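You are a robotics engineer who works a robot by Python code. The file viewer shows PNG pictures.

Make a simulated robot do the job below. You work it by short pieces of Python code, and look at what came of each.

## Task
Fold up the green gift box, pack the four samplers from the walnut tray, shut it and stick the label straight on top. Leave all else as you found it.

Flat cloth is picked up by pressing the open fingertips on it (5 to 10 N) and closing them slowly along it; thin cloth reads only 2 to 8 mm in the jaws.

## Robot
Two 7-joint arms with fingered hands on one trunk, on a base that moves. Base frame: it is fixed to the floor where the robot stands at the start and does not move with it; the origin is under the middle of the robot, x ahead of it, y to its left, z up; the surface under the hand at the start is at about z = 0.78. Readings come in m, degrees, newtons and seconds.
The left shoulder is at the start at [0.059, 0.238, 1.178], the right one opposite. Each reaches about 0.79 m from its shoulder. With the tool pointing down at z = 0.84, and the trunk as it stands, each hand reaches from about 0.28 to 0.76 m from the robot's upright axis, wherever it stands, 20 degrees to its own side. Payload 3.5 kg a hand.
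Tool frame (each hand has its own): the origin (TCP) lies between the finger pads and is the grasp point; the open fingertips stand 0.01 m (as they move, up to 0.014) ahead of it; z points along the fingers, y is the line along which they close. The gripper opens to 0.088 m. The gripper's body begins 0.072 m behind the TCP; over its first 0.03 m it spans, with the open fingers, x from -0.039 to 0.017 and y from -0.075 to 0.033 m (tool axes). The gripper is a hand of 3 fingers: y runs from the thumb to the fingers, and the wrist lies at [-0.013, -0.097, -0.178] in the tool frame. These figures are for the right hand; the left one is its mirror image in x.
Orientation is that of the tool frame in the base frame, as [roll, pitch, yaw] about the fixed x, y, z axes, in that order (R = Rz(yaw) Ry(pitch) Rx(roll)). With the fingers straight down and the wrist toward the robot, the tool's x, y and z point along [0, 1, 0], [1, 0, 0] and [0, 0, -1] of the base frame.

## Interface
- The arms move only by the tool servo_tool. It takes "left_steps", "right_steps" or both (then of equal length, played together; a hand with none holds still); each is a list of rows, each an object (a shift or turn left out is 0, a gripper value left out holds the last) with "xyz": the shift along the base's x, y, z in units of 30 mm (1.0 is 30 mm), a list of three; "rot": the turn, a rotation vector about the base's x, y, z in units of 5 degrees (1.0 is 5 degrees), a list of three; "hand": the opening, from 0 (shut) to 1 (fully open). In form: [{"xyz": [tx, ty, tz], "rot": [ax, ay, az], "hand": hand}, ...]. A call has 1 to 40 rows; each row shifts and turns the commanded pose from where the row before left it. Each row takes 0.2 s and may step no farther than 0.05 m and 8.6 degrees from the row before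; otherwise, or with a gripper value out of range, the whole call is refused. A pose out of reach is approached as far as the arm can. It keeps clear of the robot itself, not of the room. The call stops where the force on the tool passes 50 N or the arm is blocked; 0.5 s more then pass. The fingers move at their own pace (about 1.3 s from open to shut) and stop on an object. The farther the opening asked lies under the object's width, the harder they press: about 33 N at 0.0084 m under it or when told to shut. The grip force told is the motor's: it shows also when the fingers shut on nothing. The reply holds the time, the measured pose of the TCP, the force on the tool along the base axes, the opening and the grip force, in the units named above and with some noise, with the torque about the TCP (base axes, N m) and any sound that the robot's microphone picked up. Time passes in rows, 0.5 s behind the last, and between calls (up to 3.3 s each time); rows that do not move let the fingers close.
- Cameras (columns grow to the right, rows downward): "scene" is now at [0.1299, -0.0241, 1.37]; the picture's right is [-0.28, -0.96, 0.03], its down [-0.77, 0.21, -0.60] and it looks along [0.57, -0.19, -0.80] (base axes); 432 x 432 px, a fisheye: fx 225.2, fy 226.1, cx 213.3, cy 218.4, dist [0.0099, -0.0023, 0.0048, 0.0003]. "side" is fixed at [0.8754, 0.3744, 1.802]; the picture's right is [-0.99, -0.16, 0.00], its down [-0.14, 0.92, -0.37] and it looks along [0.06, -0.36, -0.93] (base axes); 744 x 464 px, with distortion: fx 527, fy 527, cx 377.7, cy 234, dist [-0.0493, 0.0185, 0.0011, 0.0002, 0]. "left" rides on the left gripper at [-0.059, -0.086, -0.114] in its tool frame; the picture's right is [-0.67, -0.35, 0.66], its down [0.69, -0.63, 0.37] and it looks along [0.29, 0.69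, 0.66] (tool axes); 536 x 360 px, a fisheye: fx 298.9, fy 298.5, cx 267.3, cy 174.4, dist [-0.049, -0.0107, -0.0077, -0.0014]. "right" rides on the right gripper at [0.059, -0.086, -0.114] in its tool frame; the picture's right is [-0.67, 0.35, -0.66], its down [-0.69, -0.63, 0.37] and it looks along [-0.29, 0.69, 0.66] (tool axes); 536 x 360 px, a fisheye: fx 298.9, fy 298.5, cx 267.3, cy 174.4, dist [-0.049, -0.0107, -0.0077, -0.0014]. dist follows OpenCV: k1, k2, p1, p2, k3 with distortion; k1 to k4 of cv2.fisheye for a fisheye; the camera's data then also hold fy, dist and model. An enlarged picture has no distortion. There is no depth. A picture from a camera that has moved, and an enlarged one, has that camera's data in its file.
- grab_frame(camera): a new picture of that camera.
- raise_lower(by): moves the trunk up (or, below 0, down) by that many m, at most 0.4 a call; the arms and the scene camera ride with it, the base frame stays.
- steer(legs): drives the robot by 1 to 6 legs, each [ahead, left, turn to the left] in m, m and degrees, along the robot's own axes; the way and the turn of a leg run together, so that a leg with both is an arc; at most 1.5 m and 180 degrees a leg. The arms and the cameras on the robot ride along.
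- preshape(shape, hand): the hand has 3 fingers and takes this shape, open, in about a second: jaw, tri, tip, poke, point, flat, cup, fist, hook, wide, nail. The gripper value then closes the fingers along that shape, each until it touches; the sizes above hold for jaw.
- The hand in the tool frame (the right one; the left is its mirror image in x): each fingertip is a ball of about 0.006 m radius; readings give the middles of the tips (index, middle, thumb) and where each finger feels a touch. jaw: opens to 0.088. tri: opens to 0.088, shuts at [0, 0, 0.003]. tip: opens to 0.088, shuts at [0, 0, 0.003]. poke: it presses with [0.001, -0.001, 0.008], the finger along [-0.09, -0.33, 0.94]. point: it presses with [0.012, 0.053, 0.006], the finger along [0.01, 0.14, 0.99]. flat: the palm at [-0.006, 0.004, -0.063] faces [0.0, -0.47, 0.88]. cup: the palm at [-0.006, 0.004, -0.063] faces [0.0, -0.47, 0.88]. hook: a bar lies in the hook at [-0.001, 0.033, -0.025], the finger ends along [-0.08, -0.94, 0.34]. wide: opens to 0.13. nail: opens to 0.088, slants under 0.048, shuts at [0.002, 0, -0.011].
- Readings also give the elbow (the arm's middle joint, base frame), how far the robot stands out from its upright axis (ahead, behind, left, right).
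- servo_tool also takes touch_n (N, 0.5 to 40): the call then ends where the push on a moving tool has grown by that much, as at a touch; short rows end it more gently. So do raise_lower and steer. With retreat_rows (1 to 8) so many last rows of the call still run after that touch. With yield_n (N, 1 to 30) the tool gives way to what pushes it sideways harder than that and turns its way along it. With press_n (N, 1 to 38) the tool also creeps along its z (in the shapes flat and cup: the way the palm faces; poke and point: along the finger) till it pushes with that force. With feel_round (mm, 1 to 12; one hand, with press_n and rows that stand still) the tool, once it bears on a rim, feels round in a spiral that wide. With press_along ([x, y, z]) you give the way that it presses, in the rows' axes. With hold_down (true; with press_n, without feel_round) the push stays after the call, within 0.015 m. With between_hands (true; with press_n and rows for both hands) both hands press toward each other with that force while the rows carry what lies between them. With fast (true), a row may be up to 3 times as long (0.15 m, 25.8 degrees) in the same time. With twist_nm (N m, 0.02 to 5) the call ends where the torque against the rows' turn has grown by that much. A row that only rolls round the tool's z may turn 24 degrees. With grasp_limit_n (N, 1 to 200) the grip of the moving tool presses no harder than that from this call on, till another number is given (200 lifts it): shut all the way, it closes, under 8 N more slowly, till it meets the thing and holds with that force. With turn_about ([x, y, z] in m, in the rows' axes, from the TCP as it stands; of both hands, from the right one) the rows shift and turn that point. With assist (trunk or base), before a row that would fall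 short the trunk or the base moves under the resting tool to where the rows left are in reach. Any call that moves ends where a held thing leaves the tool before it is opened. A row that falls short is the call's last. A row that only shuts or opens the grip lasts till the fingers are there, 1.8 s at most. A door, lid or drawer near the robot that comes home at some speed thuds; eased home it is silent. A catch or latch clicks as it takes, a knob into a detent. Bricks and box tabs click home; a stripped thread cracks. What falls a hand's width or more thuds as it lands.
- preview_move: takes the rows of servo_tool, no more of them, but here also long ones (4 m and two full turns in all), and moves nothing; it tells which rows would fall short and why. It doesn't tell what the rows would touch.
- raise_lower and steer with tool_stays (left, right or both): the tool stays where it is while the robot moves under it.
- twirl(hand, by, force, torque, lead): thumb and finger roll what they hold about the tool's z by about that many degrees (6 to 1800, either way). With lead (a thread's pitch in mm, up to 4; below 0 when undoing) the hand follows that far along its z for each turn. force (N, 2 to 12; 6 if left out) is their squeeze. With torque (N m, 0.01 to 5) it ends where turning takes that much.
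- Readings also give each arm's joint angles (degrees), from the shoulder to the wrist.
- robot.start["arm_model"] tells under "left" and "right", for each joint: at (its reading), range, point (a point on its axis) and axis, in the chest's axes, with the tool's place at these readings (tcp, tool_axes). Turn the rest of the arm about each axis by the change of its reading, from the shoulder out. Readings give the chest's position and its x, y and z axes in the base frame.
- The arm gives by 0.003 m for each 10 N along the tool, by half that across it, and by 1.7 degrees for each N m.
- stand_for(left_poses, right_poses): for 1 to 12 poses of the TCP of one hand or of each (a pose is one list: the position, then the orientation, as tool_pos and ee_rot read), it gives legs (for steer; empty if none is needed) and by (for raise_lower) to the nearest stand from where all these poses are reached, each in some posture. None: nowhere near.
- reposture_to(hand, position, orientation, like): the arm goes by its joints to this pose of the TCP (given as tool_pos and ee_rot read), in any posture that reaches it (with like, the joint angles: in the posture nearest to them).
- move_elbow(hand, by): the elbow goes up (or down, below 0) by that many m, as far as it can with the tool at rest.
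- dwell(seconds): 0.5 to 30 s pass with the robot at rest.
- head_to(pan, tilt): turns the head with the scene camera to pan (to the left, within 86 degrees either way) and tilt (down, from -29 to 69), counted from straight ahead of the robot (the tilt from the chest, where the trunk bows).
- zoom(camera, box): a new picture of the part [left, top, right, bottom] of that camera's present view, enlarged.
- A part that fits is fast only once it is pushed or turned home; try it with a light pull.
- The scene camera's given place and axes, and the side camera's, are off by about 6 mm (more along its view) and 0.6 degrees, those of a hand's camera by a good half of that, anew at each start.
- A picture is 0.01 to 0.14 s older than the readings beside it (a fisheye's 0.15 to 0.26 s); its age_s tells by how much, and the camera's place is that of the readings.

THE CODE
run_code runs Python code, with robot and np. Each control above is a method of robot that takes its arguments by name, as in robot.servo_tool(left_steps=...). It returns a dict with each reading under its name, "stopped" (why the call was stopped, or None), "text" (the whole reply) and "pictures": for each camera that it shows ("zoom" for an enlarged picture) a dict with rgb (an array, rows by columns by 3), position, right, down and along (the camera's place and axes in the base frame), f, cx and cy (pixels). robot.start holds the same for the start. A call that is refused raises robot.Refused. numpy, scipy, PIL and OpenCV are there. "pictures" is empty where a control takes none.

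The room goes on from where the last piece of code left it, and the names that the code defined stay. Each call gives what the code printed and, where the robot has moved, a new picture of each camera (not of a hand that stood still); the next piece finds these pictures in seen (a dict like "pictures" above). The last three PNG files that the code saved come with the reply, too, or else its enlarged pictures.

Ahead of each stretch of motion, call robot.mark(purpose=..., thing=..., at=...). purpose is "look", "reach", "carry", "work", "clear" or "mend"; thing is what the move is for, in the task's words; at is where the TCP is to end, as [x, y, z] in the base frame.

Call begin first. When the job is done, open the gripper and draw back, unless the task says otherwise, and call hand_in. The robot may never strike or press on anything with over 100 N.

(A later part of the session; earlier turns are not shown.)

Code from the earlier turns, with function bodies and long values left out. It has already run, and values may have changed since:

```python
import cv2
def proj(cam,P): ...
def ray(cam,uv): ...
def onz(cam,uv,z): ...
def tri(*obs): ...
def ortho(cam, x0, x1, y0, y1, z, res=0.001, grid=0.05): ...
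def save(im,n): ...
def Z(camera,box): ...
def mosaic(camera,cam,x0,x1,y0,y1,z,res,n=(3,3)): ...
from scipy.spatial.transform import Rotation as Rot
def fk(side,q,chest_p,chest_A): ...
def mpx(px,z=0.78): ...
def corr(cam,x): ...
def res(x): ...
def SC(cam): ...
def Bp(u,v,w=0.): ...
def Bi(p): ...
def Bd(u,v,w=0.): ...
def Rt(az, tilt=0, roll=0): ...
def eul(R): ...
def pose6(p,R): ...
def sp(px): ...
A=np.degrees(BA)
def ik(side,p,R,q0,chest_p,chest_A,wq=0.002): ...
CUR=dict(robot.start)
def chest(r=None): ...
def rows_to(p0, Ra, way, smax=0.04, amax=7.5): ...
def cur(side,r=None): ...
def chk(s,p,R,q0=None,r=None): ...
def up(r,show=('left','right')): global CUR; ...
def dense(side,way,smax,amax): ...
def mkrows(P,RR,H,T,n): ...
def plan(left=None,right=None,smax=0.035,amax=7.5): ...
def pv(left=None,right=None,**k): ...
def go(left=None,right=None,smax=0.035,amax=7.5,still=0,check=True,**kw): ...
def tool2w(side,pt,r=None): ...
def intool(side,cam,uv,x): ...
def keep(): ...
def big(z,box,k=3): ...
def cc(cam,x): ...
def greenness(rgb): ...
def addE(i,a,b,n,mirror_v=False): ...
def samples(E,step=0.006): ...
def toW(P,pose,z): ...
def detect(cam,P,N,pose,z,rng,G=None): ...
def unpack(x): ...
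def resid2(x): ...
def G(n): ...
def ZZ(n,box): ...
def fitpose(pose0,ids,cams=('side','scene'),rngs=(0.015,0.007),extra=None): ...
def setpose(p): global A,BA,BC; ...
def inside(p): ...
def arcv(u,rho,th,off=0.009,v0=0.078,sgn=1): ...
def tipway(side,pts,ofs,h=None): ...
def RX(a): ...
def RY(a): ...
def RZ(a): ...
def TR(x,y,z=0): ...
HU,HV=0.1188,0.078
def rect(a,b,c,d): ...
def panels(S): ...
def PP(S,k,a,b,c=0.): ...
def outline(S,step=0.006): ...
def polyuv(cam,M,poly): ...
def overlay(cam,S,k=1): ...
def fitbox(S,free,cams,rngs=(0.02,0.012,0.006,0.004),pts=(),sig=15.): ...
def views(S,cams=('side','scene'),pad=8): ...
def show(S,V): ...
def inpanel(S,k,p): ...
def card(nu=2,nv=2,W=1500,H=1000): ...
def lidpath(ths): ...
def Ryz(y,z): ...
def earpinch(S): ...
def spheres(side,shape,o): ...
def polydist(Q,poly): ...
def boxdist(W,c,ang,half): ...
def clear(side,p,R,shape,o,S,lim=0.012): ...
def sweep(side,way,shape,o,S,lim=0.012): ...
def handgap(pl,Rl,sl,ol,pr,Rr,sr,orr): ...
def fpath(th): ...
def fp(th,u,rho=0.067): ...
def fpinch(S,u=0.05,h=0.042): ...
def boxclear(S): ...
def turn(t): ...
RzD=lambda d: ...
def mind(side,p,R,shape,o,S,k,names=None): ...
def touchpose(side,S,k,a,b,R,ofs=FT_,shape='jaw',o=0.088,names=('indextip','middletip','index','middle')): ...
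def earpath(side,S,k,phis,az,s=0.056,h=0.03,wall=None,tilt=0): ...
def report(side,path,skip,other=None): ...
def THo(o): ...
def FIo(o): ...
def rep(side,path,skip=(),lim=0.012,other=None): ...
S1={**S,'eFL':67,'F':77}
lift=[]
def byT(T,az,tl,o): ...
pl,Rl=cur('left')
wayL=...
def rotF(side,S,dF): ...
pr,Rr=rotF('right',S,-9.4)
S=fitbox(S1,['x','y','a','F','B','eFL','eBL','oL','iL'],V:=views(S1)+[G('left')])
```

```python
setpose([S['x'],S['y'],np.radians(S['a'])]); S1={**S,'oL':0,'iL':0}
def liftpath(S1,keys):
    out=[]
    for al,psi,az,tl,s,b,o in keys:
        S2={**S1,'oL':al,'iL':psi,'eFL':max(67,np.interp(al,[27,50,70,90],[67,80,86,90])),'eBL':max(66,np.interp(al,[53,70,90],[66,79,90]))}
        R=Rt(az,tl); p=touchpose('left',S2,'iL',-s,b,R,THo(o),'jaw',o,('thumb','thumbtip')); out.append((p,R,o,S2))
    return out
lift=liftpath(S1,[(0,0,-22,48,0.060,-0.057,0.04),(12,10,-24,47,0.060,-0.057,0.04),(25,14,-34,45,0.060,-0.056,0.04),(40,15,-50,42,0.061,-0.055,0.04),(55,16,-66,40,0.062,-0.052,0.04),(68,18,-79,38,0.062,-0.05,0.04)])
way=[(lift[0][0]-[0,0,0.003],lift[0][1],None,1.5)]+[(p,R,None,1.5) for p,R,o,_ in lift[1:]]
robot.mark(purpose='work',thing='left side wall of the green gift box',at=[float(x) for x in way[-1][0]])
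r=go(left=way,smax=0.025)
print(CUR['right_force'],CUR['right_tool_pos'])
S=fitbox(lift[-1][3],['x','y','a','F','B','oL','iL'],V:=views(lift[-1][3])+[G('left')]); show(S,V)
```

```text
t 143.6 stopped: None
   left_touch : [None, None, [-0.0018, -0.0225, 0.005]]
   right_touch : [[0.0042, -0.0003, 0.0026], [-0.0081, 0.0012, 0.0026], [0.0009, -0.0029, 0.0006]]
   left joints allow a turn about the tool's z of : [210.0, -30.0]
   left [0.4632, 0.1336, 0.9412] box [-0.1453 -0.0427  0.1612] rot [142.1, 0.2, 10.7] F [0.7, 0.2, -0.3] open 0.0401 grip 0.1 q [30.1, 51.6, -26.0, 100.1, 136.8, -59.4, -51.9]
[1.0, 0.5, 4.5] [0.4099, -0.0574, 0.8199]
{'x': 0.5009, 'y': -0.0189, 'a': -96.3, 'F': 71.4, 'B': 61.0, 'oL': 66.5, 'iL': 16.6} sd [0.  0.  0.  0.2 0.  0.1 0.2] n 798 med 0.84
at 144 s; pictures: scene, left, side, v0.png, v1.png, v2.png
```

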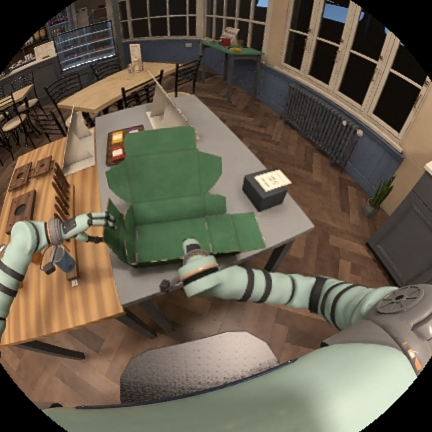

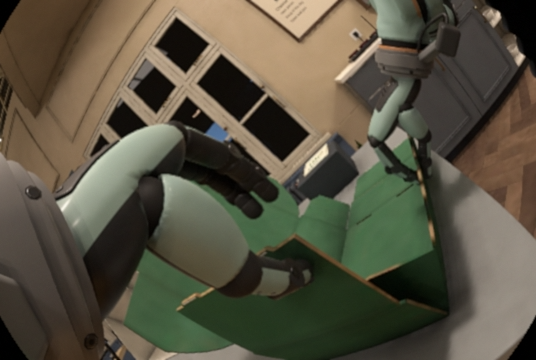

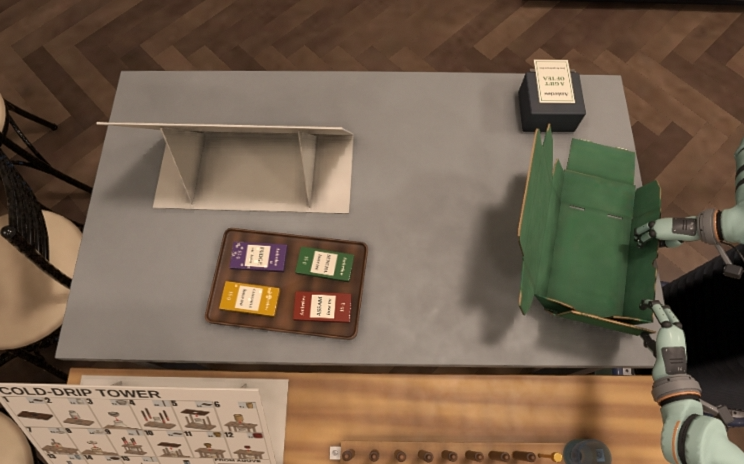

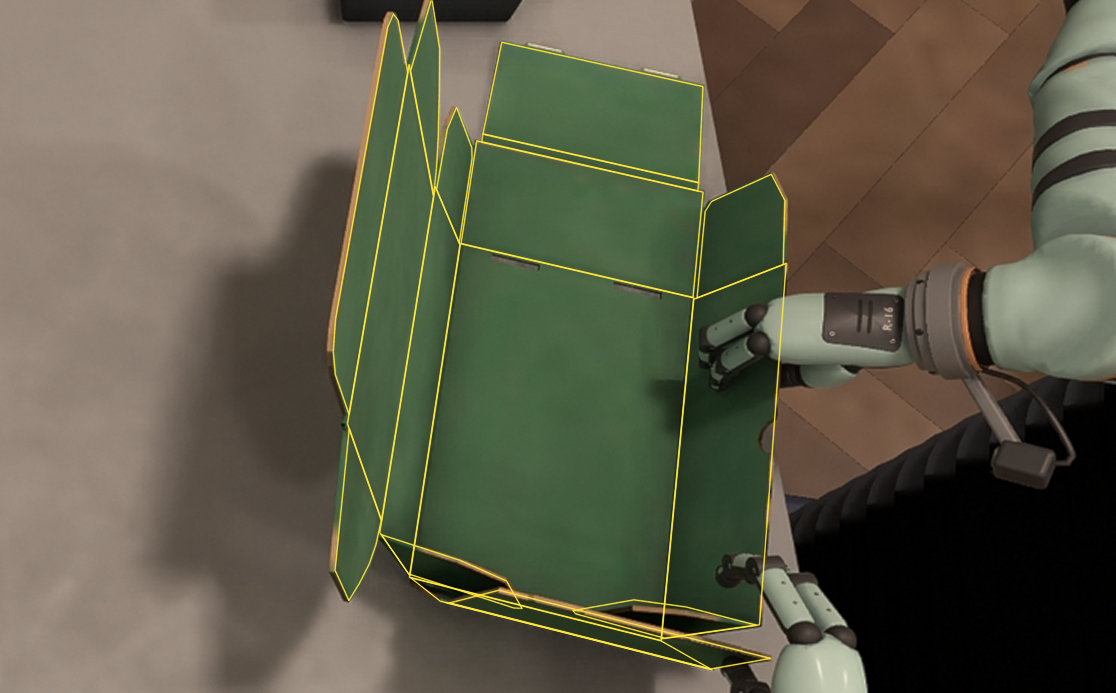

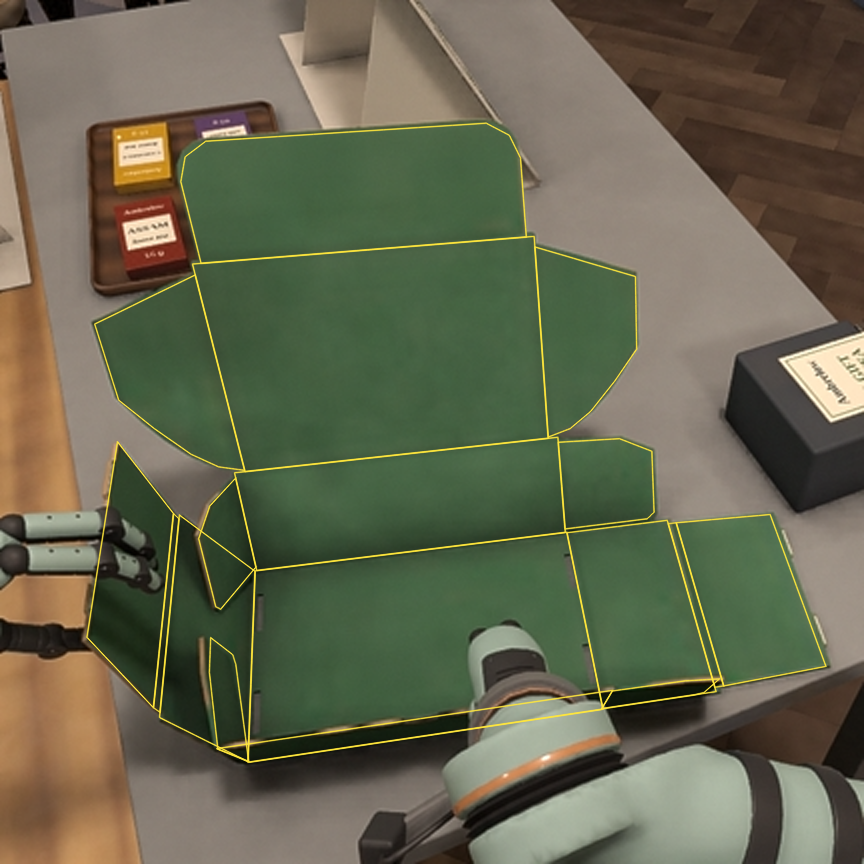

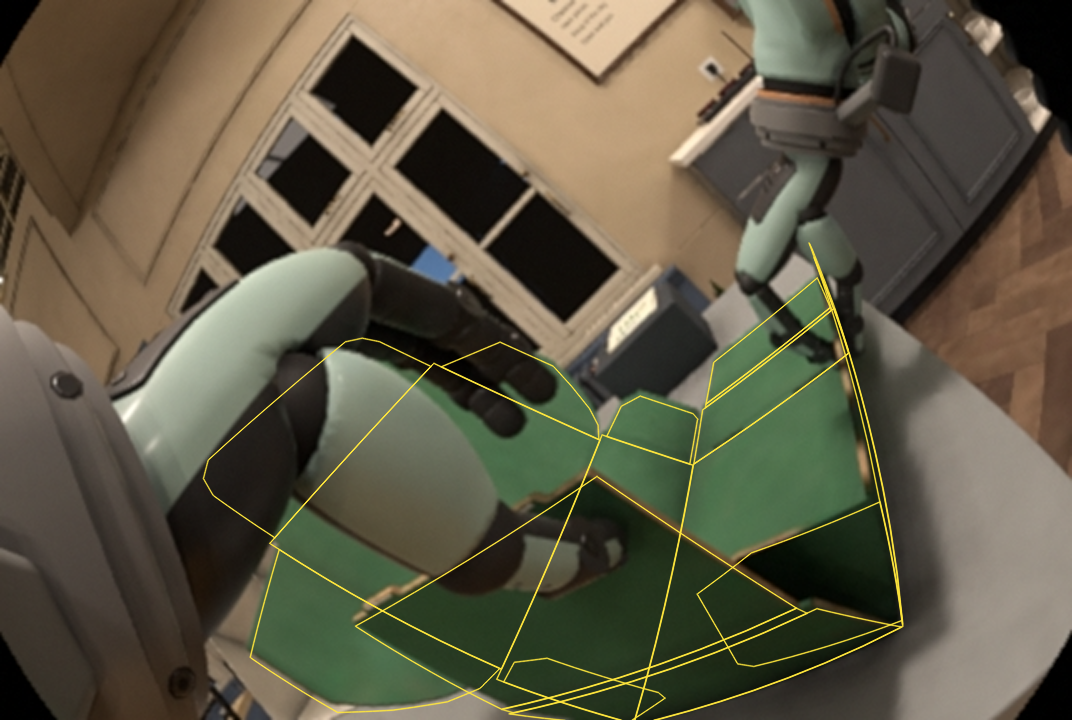

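```python
setpose([S['x'],S['y'],np.radians(S['a'])])
pr,Rr=rotF('right',S,16.5); print(Bi(pr),Bi(cur('right')[0]))
Rr=Rt(-7.1,0)
robot.mark(purpose='work',thing='front wall of the green gift box',at=[float(x) for x in pr])
r=go(right=[(pr,Rr,None,4)],still=2,press_n=10,hold_down=True)
print(CUR['left_force'],CUR['left_tool_pos'])
S2={**S,'F':86,'eFL':80,'eBL':76}
S=fitbox(S2,['x','y','a','F','B','oL','iL'],V:=views(S2)+[G('left')]); show(S,V)
```

```text
[ 0.04822973 -0.0747673   0.04062173] [ 0.04822973 -0.0862104   0.0399    ]
t 145.3 stopped: None
   left_mean force : [0.22, 0.81, 0.6]
   left_touch : [None, None, [-0.0028, -0.0215, 0.0058]]
   right_mean force : [-2.04, 0.67, 10.62]
   right_still pressing with : 10
   right_touch : [[0.004, -0.0004, 0.0022], [-0.0094, 0.0011, 0.0028], [0.0015, -0.0031, 0.0018]]
   right joints allow a turn about the tool's z of : [40.0, -320.0]
   right [0.4205, -0.057, 0.8199] box [ 0.0467 -0.0757  0.0399] rot [179.9, 0.1, 82.9] F [-2.1, 0.6, 12.0] open 0.001 grip 24.6 q [29.4, 18.3, -46.5, 114.3, 37.7, -120.9, 103.5]
[-0.1, 1.1, 0.6] [0.4618, 0.1346, 0.942]
{'x': 0.5021, 'y': -0.0191, 'a': -96.4, 'F': 87.7, 'B': 61.2, 'oL': 66.7, 'iL': 17.7} sd [0.  0.  0.  0.2 0.  0.1 0.2] n 770 med 0.77
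at 146 s; pictures: scene, right, side, v0.png, v1.png, v2.png
```

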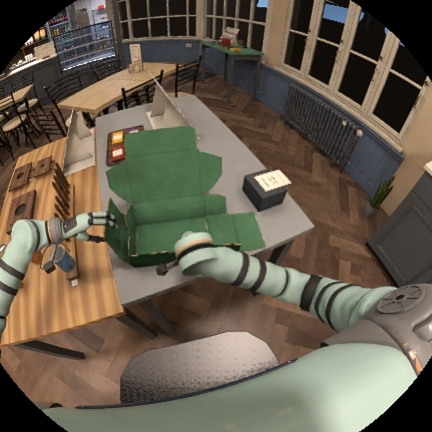

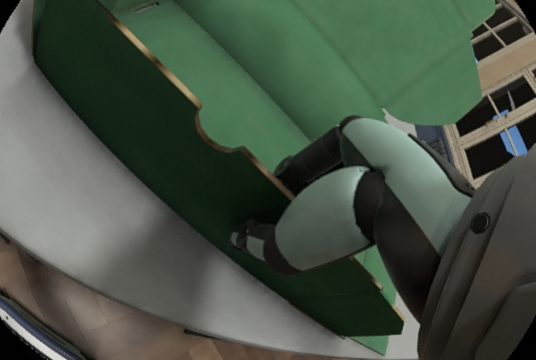

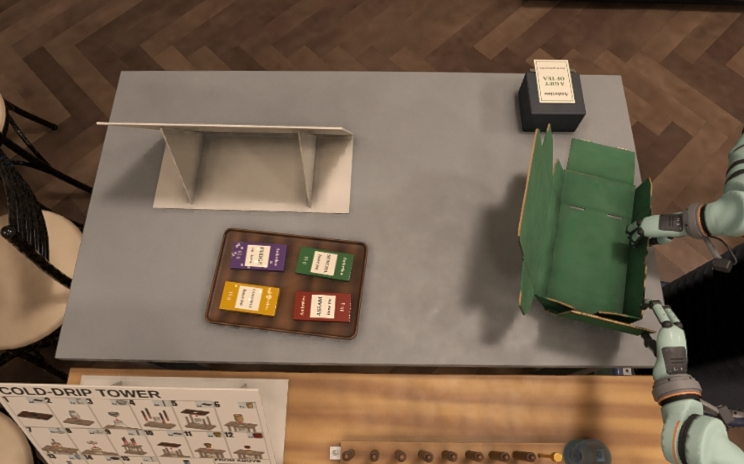

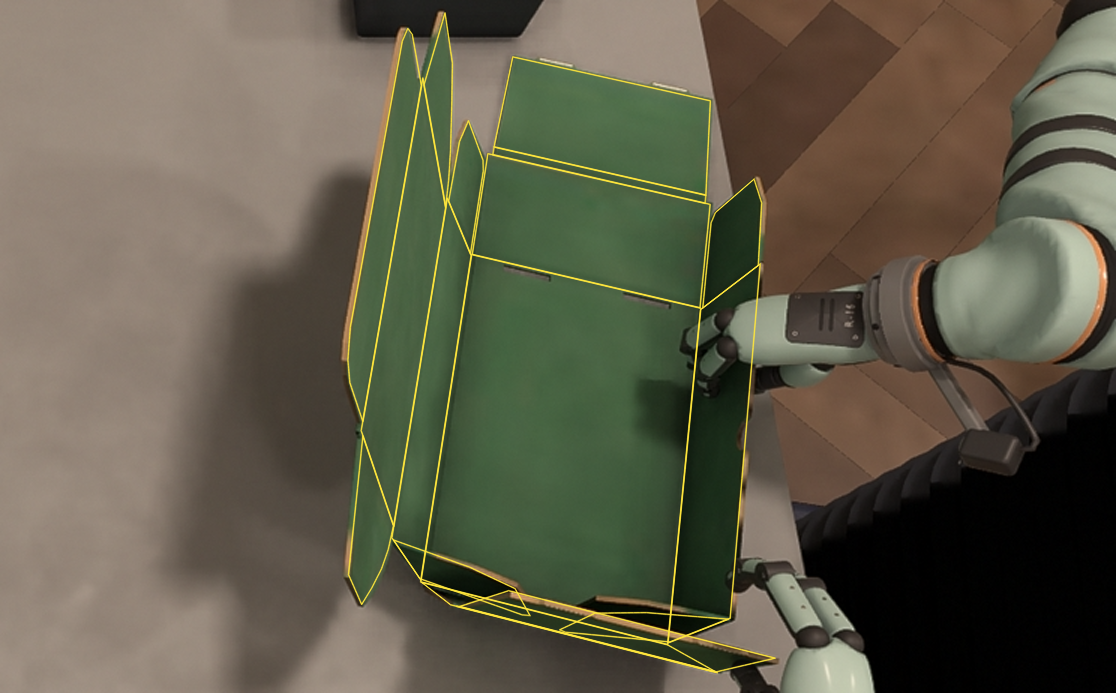

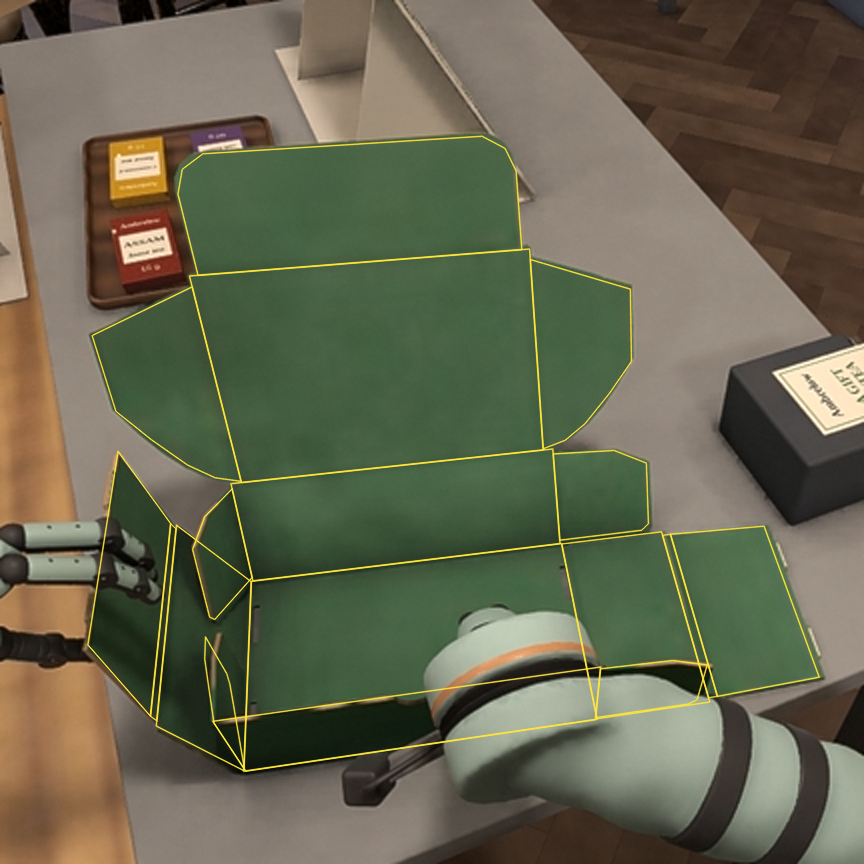

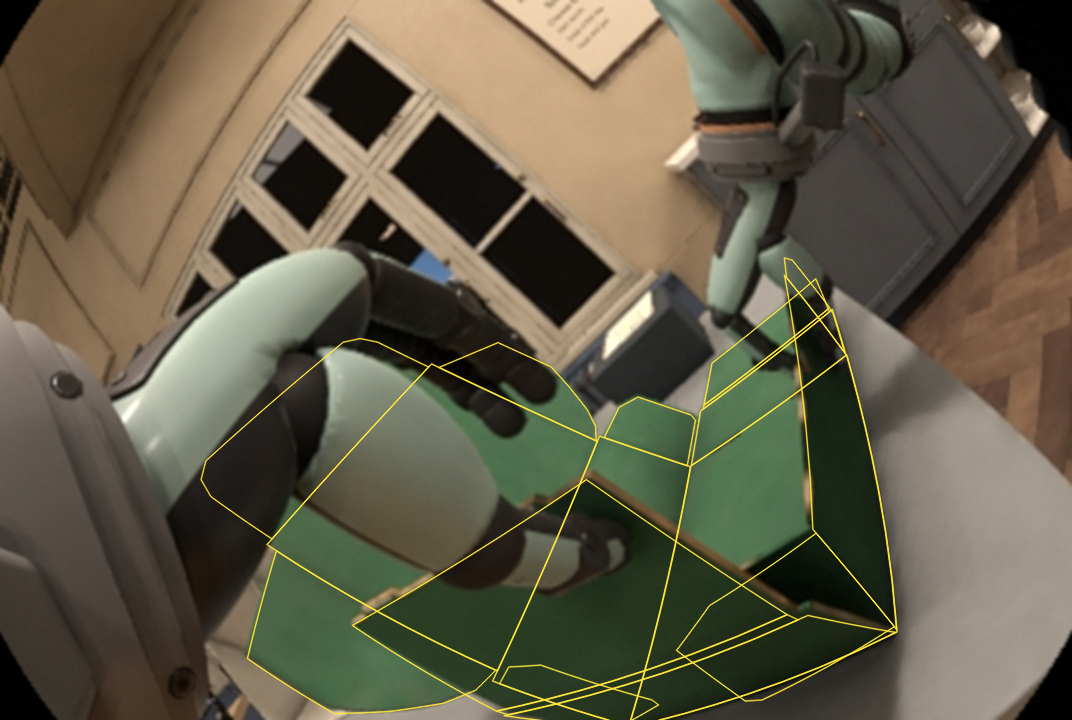

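```python
setpose([S['x'],S['y'],np.radians(S['a'])])
def onP(S2,k,s,off=0.0073,b=0.):
    su=-1 if k[1]=='L' else 1
    return Bi(PP(S2,k,su*s,b,-off))[[0,2]]
def byTF(T,F,v,su=-1,daz=0):
    T=np.array(T);F=np.array(F); d=F-T; L=np.linalg.norm(d); tl=np.degrees(np.arctan2(d[1],-su*d[0]))
    R=Rt(A+(0 if su<0 else 180)+daz,tl); m=(T+F)/2
    return Bp(m[0],v,m[1])-R@np.array([0,0,0.002]),R,max(L-0.012,0)
Sx=lambda al,ps,**k:{**S,'oL':al,'iL':ps,'eFL':90,'eBL':90,**k}
ph2=liftpath(S,[(79,19,-88,37,0.062,-0.052,0.036),(88,25,-95,36,0.062,-0.048,0.032),(90,40,A,35,0.062,-0.044,0.026),(90,55,A,34,0.060,-0.04,0.018),(90,66,A,30,0.052,-0.037,0.012)])
ph3=[]
for ps,Tk,sF,v in [(71,('iL',0.038,0.0075),0.061,-0.034),(75,('iL',0.016,0.0095),0.058,-0.032),(78,('sL',0.003,0.0105),0.055,-0.03),(80,('oL',0.078,0.0105),0.052,-0.03),(84,('oL',0.066,0.0078),0.05,-0.03)]:
    S2=Sx(90,ps); ph3.append((*byTF(onP(S2,*Tk),onP(S2,'iL',sF),v),S2))
rep('left',ph2+ph3)
print([round(np.degrees(np.arcsin(R[2,1])),1) for p,R,o,_ in ph2+ph3])
```

```text
T [-0.134 -0.052  0.149] F [-0.096 -0.046  0.177] o 0.036 ik 0.0 [ 39.  47. -31.  92. 141. -68. -52.] {'thumbtip/iL': 0} 0.114
T [-0.104 -0.048  0.149] F [-0.068 -0.047  0.174] o 0.032 ik 0.0 [ 44.  42. -35.  88. 143. -74. -52.] {'thumbtip/iL': 0} 0.1
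T [-0.083 -0.044  0.141] F [-0.052 -0.044  0.162] o 0.026 ik 0.0 [ 46.  40. -37.  85. 141. -74. -52.] {'thumbtip/iL': 0} 0.09
T [-0.072 -0.04   0.129] F [-0.046 -0.04   0.145] o 0.018 ik 0.0 [ 46.  38. -38.  83. 139. -74. -53.] {'indextip/iL': 6, 'middletip/iL': 6, 'thumbtip/iL': 0} 0.081
T [-0.071 -0.037  0.116] F [-0.05  -0.037  0.127] o 0.012 ik 0.0 [ 47.  37. -40.  82. 136. -74. -52.] {'indextip/iL': 1, 'middletip/iL': 1, 'thumbtip/iL': 0} 0.078
T [-0.082 -0.034  0.107] F [-0.06  -0.034  0.113] o 0.011 ik 0.0 [ 52.  40. -45.  84. 128. -74. -44.] {'indextip/iL': -2, 'middletip/iL': -2, 'thumbtip/iL': -1} 0.082
T [-0.102 -0.032  0.101] F [-0.061 -0.032  0.108] o 0.03 ik 0.0 [ 55.  41. -48.  84. 124. -75. -40.] {'thumbtip/sL': 11, 'indextip/iL': -2, 'middletip/iL': -2, 'thumbtip/iL': 1} 0.082
T [-0.125 -0.03   0.091] F [-0.062 -0.03   0.105] o 0.052 ik 0.0 [ 53.  41. -47.  83. 126. -76. -43.] {'thumbtip/eFL': 10, 'thumbtip/oL': 3, 'thumbtip/sL': 2, 'indextip/iL': -2, 'middletip/iL': -2, 'thumbtip/iL': 3} 0.086
T [-0.129 -0.03   0.079] F [-0.064 -0.03   0.102] o 0.057 ik 0.0 [ 49.  40. -43.  79. 132. -77. -51.] {'thumbtip/eFL': 5, 'thumbtip/oL': 2, 'thumbtip/sL': 2, 'indextip/iL': -2, 'middletip/iL': -2, 'thumbtip/iL': 8} 0.089
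T [-0.127 -0.03   0.067] F [-0.065 -0.03   0.098] o 0.057 ik 0.0 [ 46.  37. -39.  74. 138. -79. -58.] {'thumbtip/eFL': 1, 'thumbtip/oL': -1, 'thumbtip/sL': 8, 'indextip/iL': -2, 'middletip/iL': -2} 0.089
[np.float64(37.0), np.float64(36.0), np.float64(35.0), np.float64(34.0), np.float64(30.0), np.float64(18.5), np.float64(12.0), np.float64(13.2), np.float64(20.5), np.float64(27.9)]
at 146 s; pictures: none, as the robot has not moved
```

```python
way=[(p,R,o/0.088,n) for (p,R,o,_),n in zip(ph2+ph3,[1.5,1.5,1.5,1.5,1.5,2,2.5,3,2,2])]
robot.mark(purpose='work',thing='left side wall of the green gift box',at=[float(x) for x in way[-1][0]])
r=go(left=way,smax=0.025,still=2)
print(CUR['right_force'],CUR['right_tool_pos'],CUR['left_fingertips'])
S2=ph3[-1][3]
S=fitbox(S2,['x','y','a','F','B','oL','iL'],V:=views(S2)+[G('right')]); show(S,V)
```

```text
t 150.2 stopped: None
   left_mean force : [-1.36, 2.51, 7.5]
   left_touch : [None, [0.0072, 0.036, 0.0092], [-0.0001, -0.0313, 0.0064]]
   right_mean force : [-2.76, 0.6, 9.58]
   right_still pressing with : 10
   right_touch : [[0.0076, 0.0, 0.003], [-0.0105, 0.0015, 0.0025], [-0.0003, -0.0021, 0.0018]]
   left joints allow a turn about the tool's z of : [190.0, -40.0]
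   left [0.4842, 0.0794, 0.8682] box [-0.0959 -0.0288  0.0882] rot [151.7, -0.5, -6.2] F [-1.5, 2.8, 7.1] open 0.0592 grip 6.1 q [45.8, 38.6, -39.8, 76.6, 138.5, -76.9, -58.2]
[-2.3, -1.4, 10.4] [0.4197, -0.0576, 0.8193] [[-0.005, 0.0353, 0.0032], [0.0093, 0.0361, 0.0038], [-0.0003, -0.0356, 0.0038]]
{'x': 0.5031, 'y': -0.02, 'a': -96.9, 'F': 86.1, 'B': 67.3, 'oL': 89.8, 'iL': 40.2} sd [0.  0.  0.  0.2 0.  0.2 4.4] n 596 med 0.53
at 150 s; pictures: scene, left, side, v0.png, v1.png, v2.png
```

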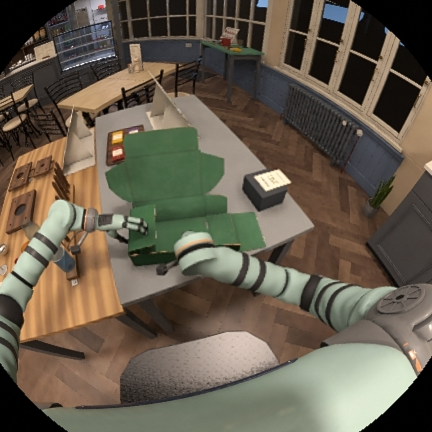

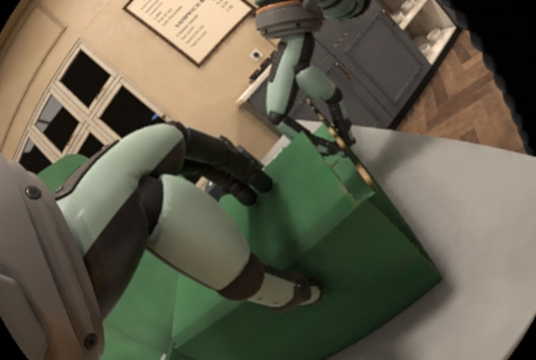

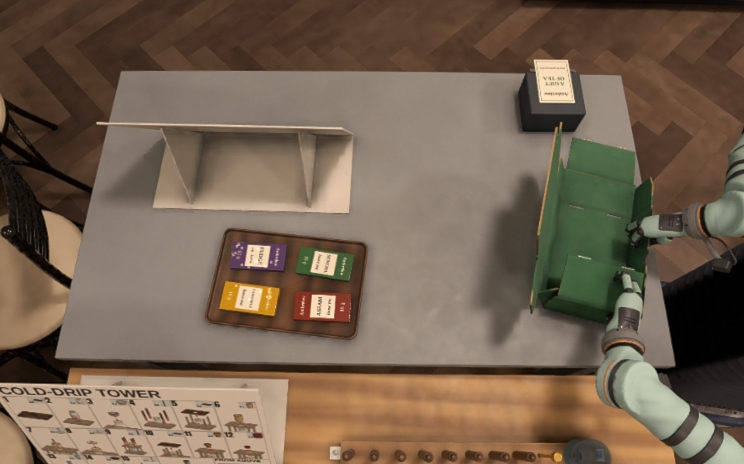

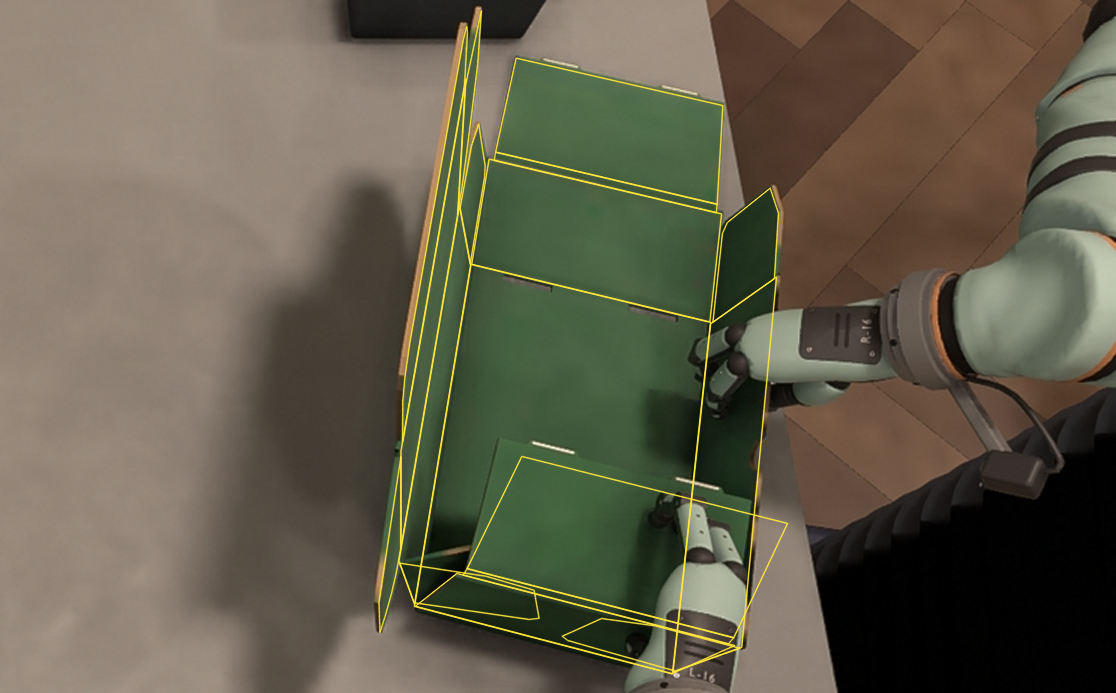

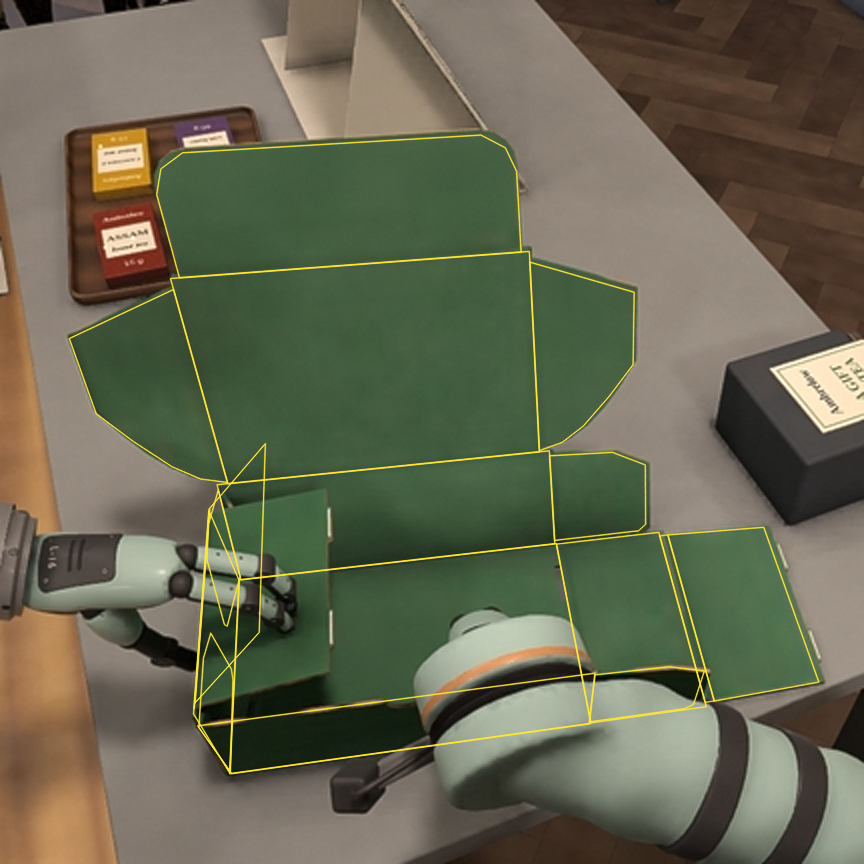

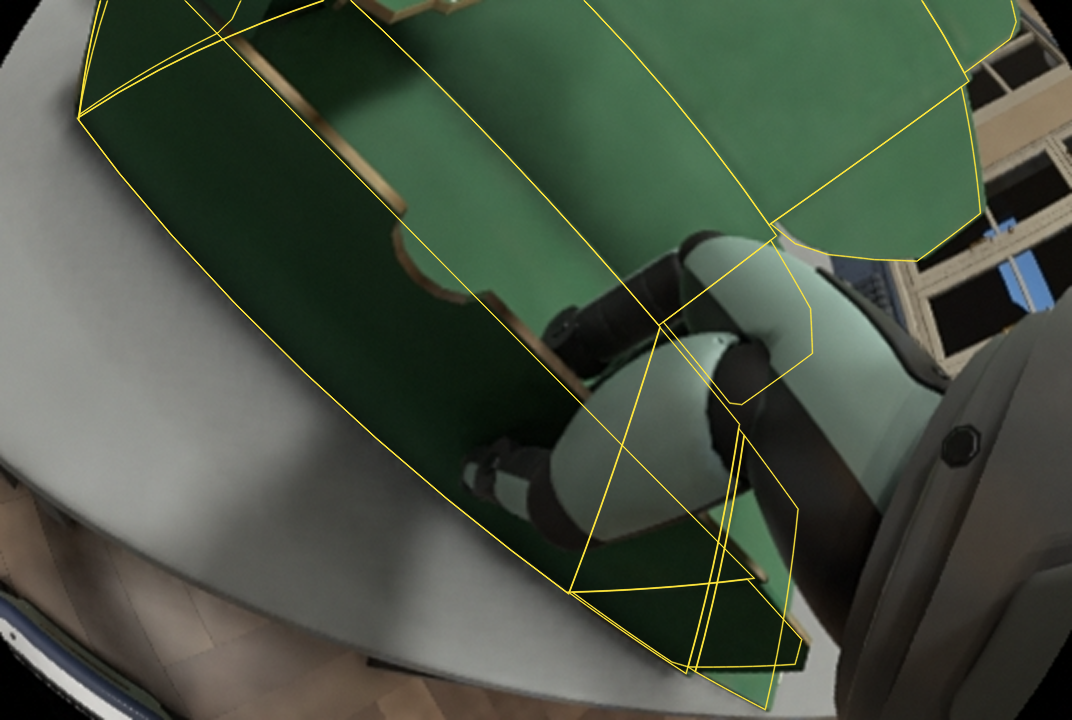

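```python
setpose([S['x'],S['y'],np.radians(S['a'])]); S['iL']=80; S['eBL']=115
def zoomat(n,P,rad,name=None):
    g=G(n); uv=proj(g,np.array(P))[0]; r=rad*g['f']/np.linalg.norm(np.array(P)-g['position']); H,W=g['rgb'].shape[:2]
    z=ZZ(n,[max(uv[0]-r,0),max(uv[1]-r,0),min(uv[0]+r,W),min(uv[1]+r,H)])
    return z
z1=zoomat('side',Bp(-0.09,0.02,0.07),0.11); z2=zoomat('scene',Bp(-0.09,0.02,0.07),0.11)
k=2
save(np.hstack([cv2.resize(z1['rgb'],None,fx=1.5,fy=1.5,interpolation=cv2.INTER_CUBIC),overlay(z1,S,1.5)]),'a.png'); save(np.hstack([cv2.resize(z2['rgb'],None,fx=1.5,fy=1.5,interpolation=cv2.INTER_CUBIC),overlay(z2,S,1.5)]),'b.png'); print(z1['rgb'].shape,z2['rgb'].shape)
```

```text
(462, 744, 3) (432, 432, 3)
at 150 s; pictures: b.png
```

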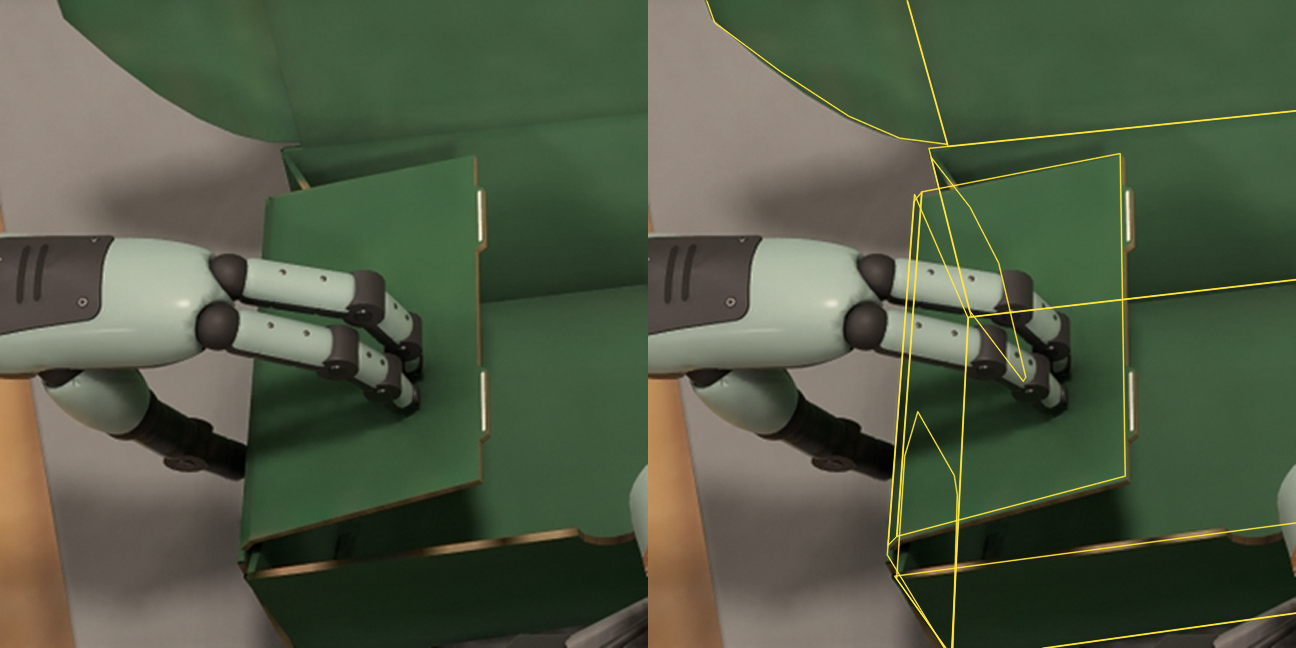

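View a.png

```text
The path a.png is not an absolute path, it should start with `/`. Maybe you meant /a.png?
```

```python
z1=zoomat('side',Bp(-0.1,0.07,0.07),0.06)
save(np.vstack([z1['rgb'],overlay(z1,S,1)]),'a1.png')
z1=zoomat('side',Bp(-0.1,-0.06,0.07),0.06)
save(np.vstack([z1['rgb'],overlay(z1,S,1)]),'a2.png')
```

```text
at 150 s; pictures: a1.png, a2.png
```

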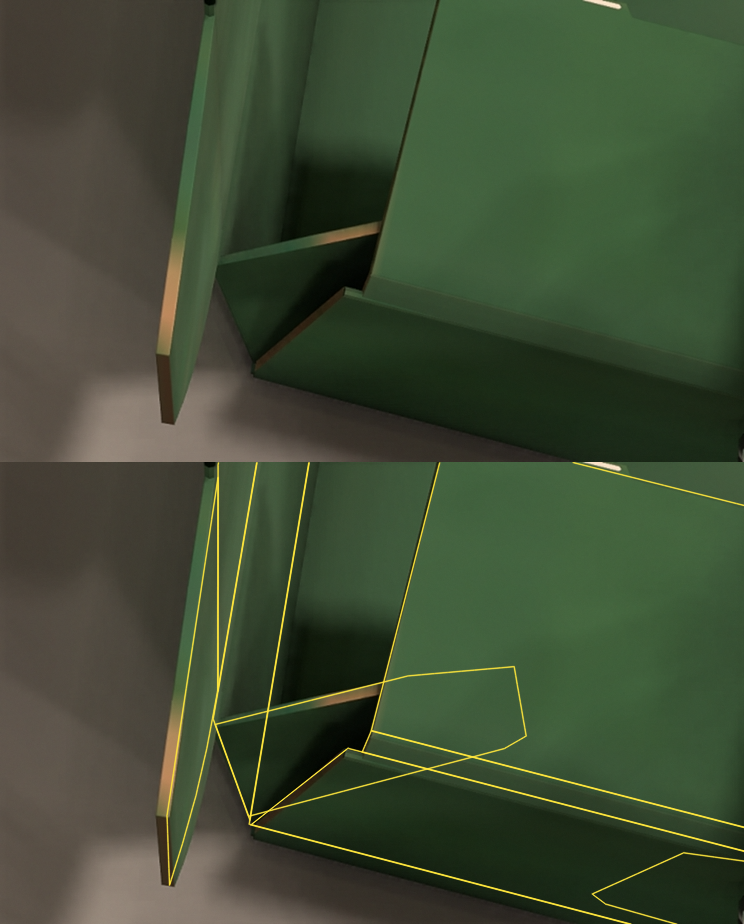

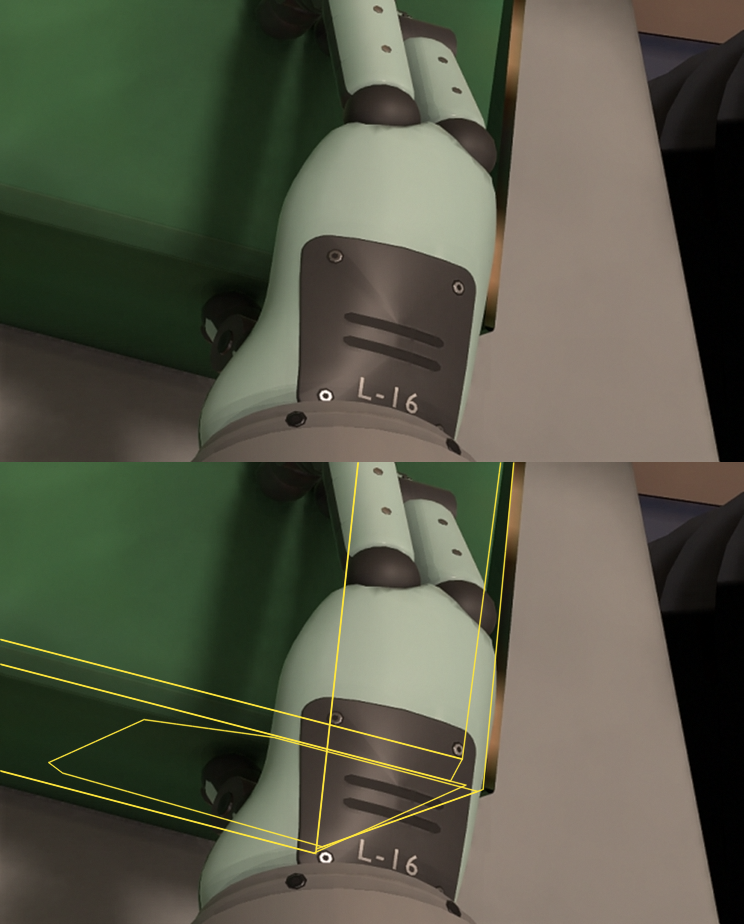

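```python
def rollpath(keys,side='L',v=-0.03,S0=None):
    out=[]
    for ps,hT,sF in keys:
        S2={**(S0 or S),'o'+side:90,'i'+side:ps,'eF'+side:90,'eB'+side:90}
        out.append((*byTF(onP(S2,'o'+side,hT,0.0075),onP(S2,'i'+side,sF,0.0075),v,-1 if side=='L' else 1),S2))
    return out
ph5=rollpath([(92,0.062,0.05),(102,0.058,0.05)])
rep('left',ph5)
way=[(p,R,o/0.088,2) for p,R,o,_ in ph5]
robot.mark(purpose='work',thing='left side wall of the green gift box',at=[float(x) for x in way[-1][0]])
r=go(left=way,touch_n=12,still=2)
print(CUR['right_force'],CUR['right_tool_pos'],CUR['left_fingertips'])
S2={**S,'iL':98,'B':76}
S=fitbox(S2,['x','y','a','F','B','lid','oL'],V:=views(S2),rngs=(0.04,0.02,0.012,0.006,0.004)); show(S,V)
```

```text
T [-0.127 -0.03   0.063] F [-0.064 -0.03   0.091] o 0.057 ik 0.0 [ 48.  38. -42.  75. 137. -78. -57.] {'thumbtip/eFL': 0, 'thumbtip/oL': -1, 'thumbtip/sL': 10, 'indextip/iL': -2, 'middletip/iL': -2} 0.088
T [-0.126 -0.03   0.059] F [-0.063 -0.03   0.082] o 0.055 ik 0.0 [ 49.  38. -44.  76. 133. -76. -55.] {'thumbtip/eFL': 0, 'thumbtip/oL': -1, 'indextip/iL': -2, 'middletip/iL': -2} 0.087
t 151.4 stopped: stopped in row 4 (left hand): the force on the tool changed by as much as was asked; the commanded pose now lies on the row's line, as far along as the tool got
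   left_touch : [[-0.0074, 0.0338, 0.0093], [0.0091, 0.0352, 0.0096], [-0.0005, -0.0275, 0.0053]]
   right_still pressing with : 10
   right_touch : [[0.0076, 0.0016, 0.0032], [-0.0133, 0.0011, 0.004], [0.0001, -0.002, 0.0013]]
   left joints allow a turn about the tool's z of : [190.0, -50.0]
   stopped in row 4 (left hand) : the force on the tool changed by as much as was asked; the commanded pose now lies on the row's line, as far along as the tool got
   left [0.4871, 0.0797, 0.866] box [-0.0971 -0.0279  0.086 ] rot [153.3, 0.3, -6.9] F [-2.1, 2.0, 7.0] open 0.0545 grip 5.5 q [47.2, 38.4, -40.8, 75.7, 138.1, -78.0, -56.8]
[-0.4, 0.5, 10.3] [0.4202, -0.0574, 0.819] [[-0.0051, 0.0314, 0.0024], [0.0095, 0.0356, 0.0023], [-0.0006, -0.0329, 0.0029]]
{'x': 0.5269, 'y': -0.0239, 'a': -96.7, 'F': 65.4, 'B': 77.6, 'lid': 3.2, 'oL': 90.3} sd [0.  0.  0.  0.3 0.1 0.2 0.2] n 402 med 0.29
at 151 s; pictures: scene, left, side, v0.png, v1.png
```

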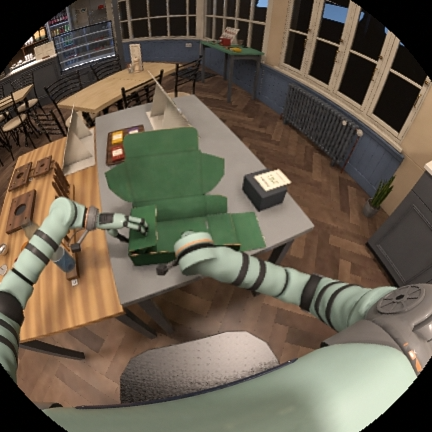

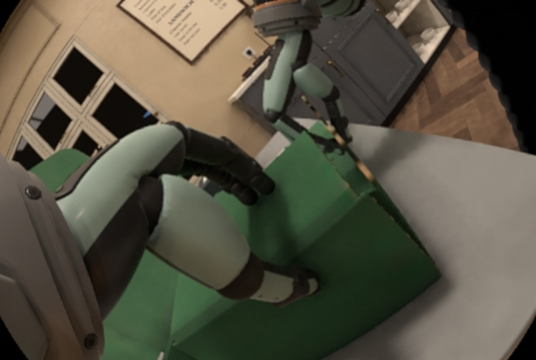

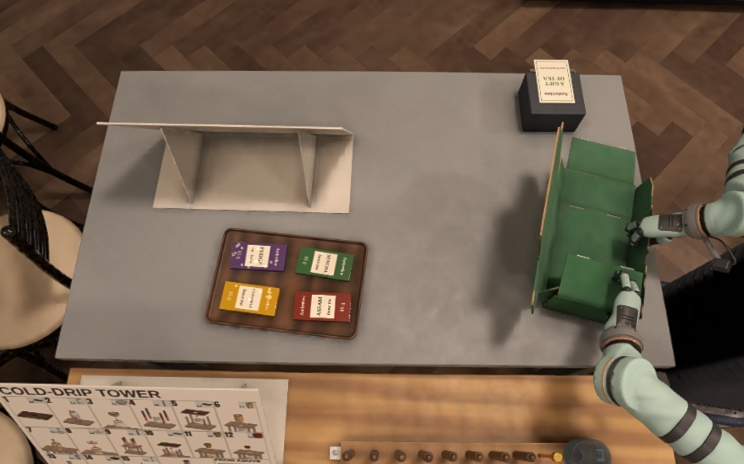

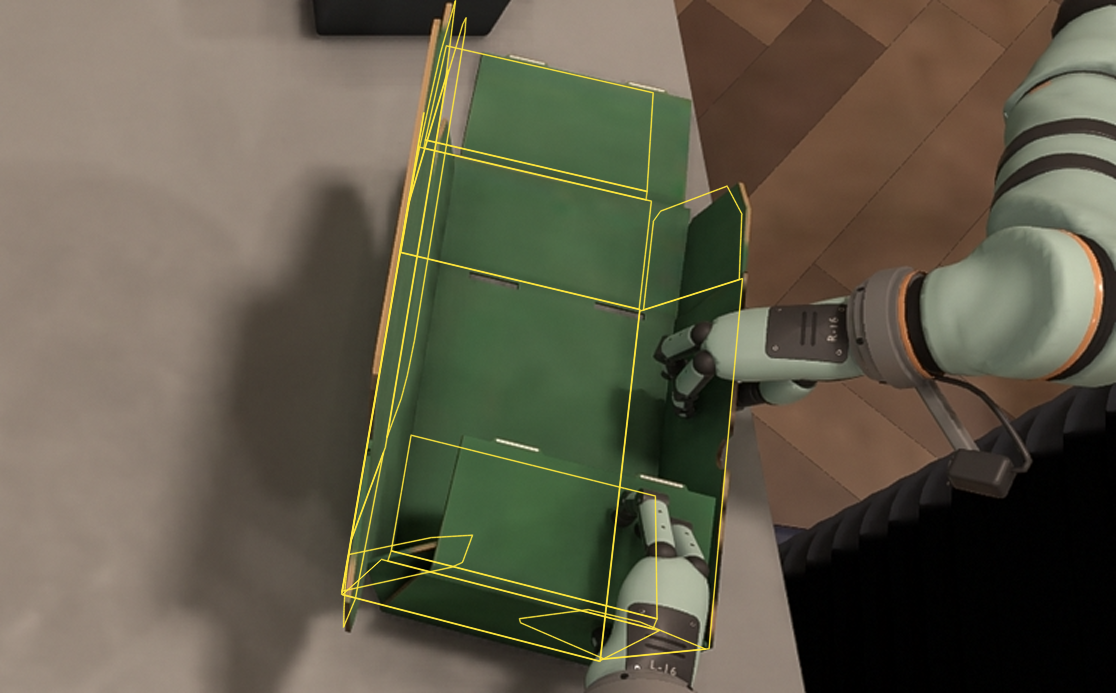

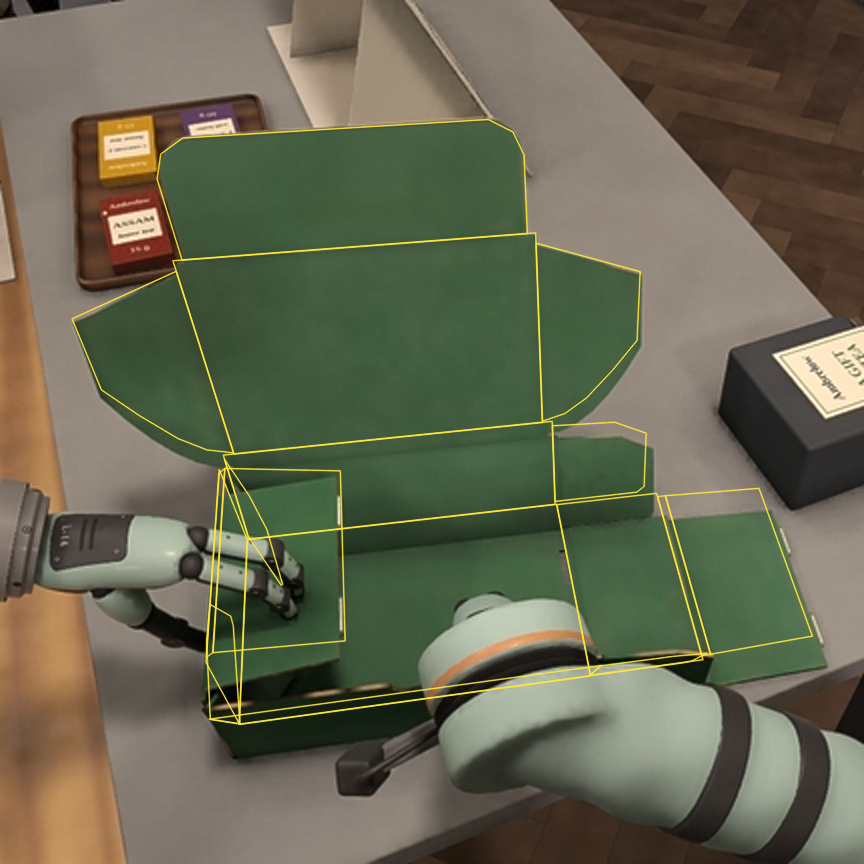

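```python
S2={**S,'x':0.5031,'y':-0.02,'a':-96.9,'F':86.1,'B':68,'lid':6.8,'oL':90,'iL':82,'eBL':113}
S=fitbox(S2,['x','y','a','F','B','lid','oL'],V); show(S,V)
z1=zoomat('side',Bp(-0.1,0.07,0.07),0.06)
save(np.vstack([z1['rgb'],overlay(z1,S,1)]),'a1.png')
```

```text
{'x': 0.5033, 'y': -0.0194, 'a': -97.0, 'F': 86.5, 'B': 68.4, 'lid': 6.2, 'oL': 91.2} sd [0.  0.  0.  0.2 0.3 0.4 0.2] n 436 med 0.75
at 151 s; pictures: v0.png, v1.png, a1.png
```

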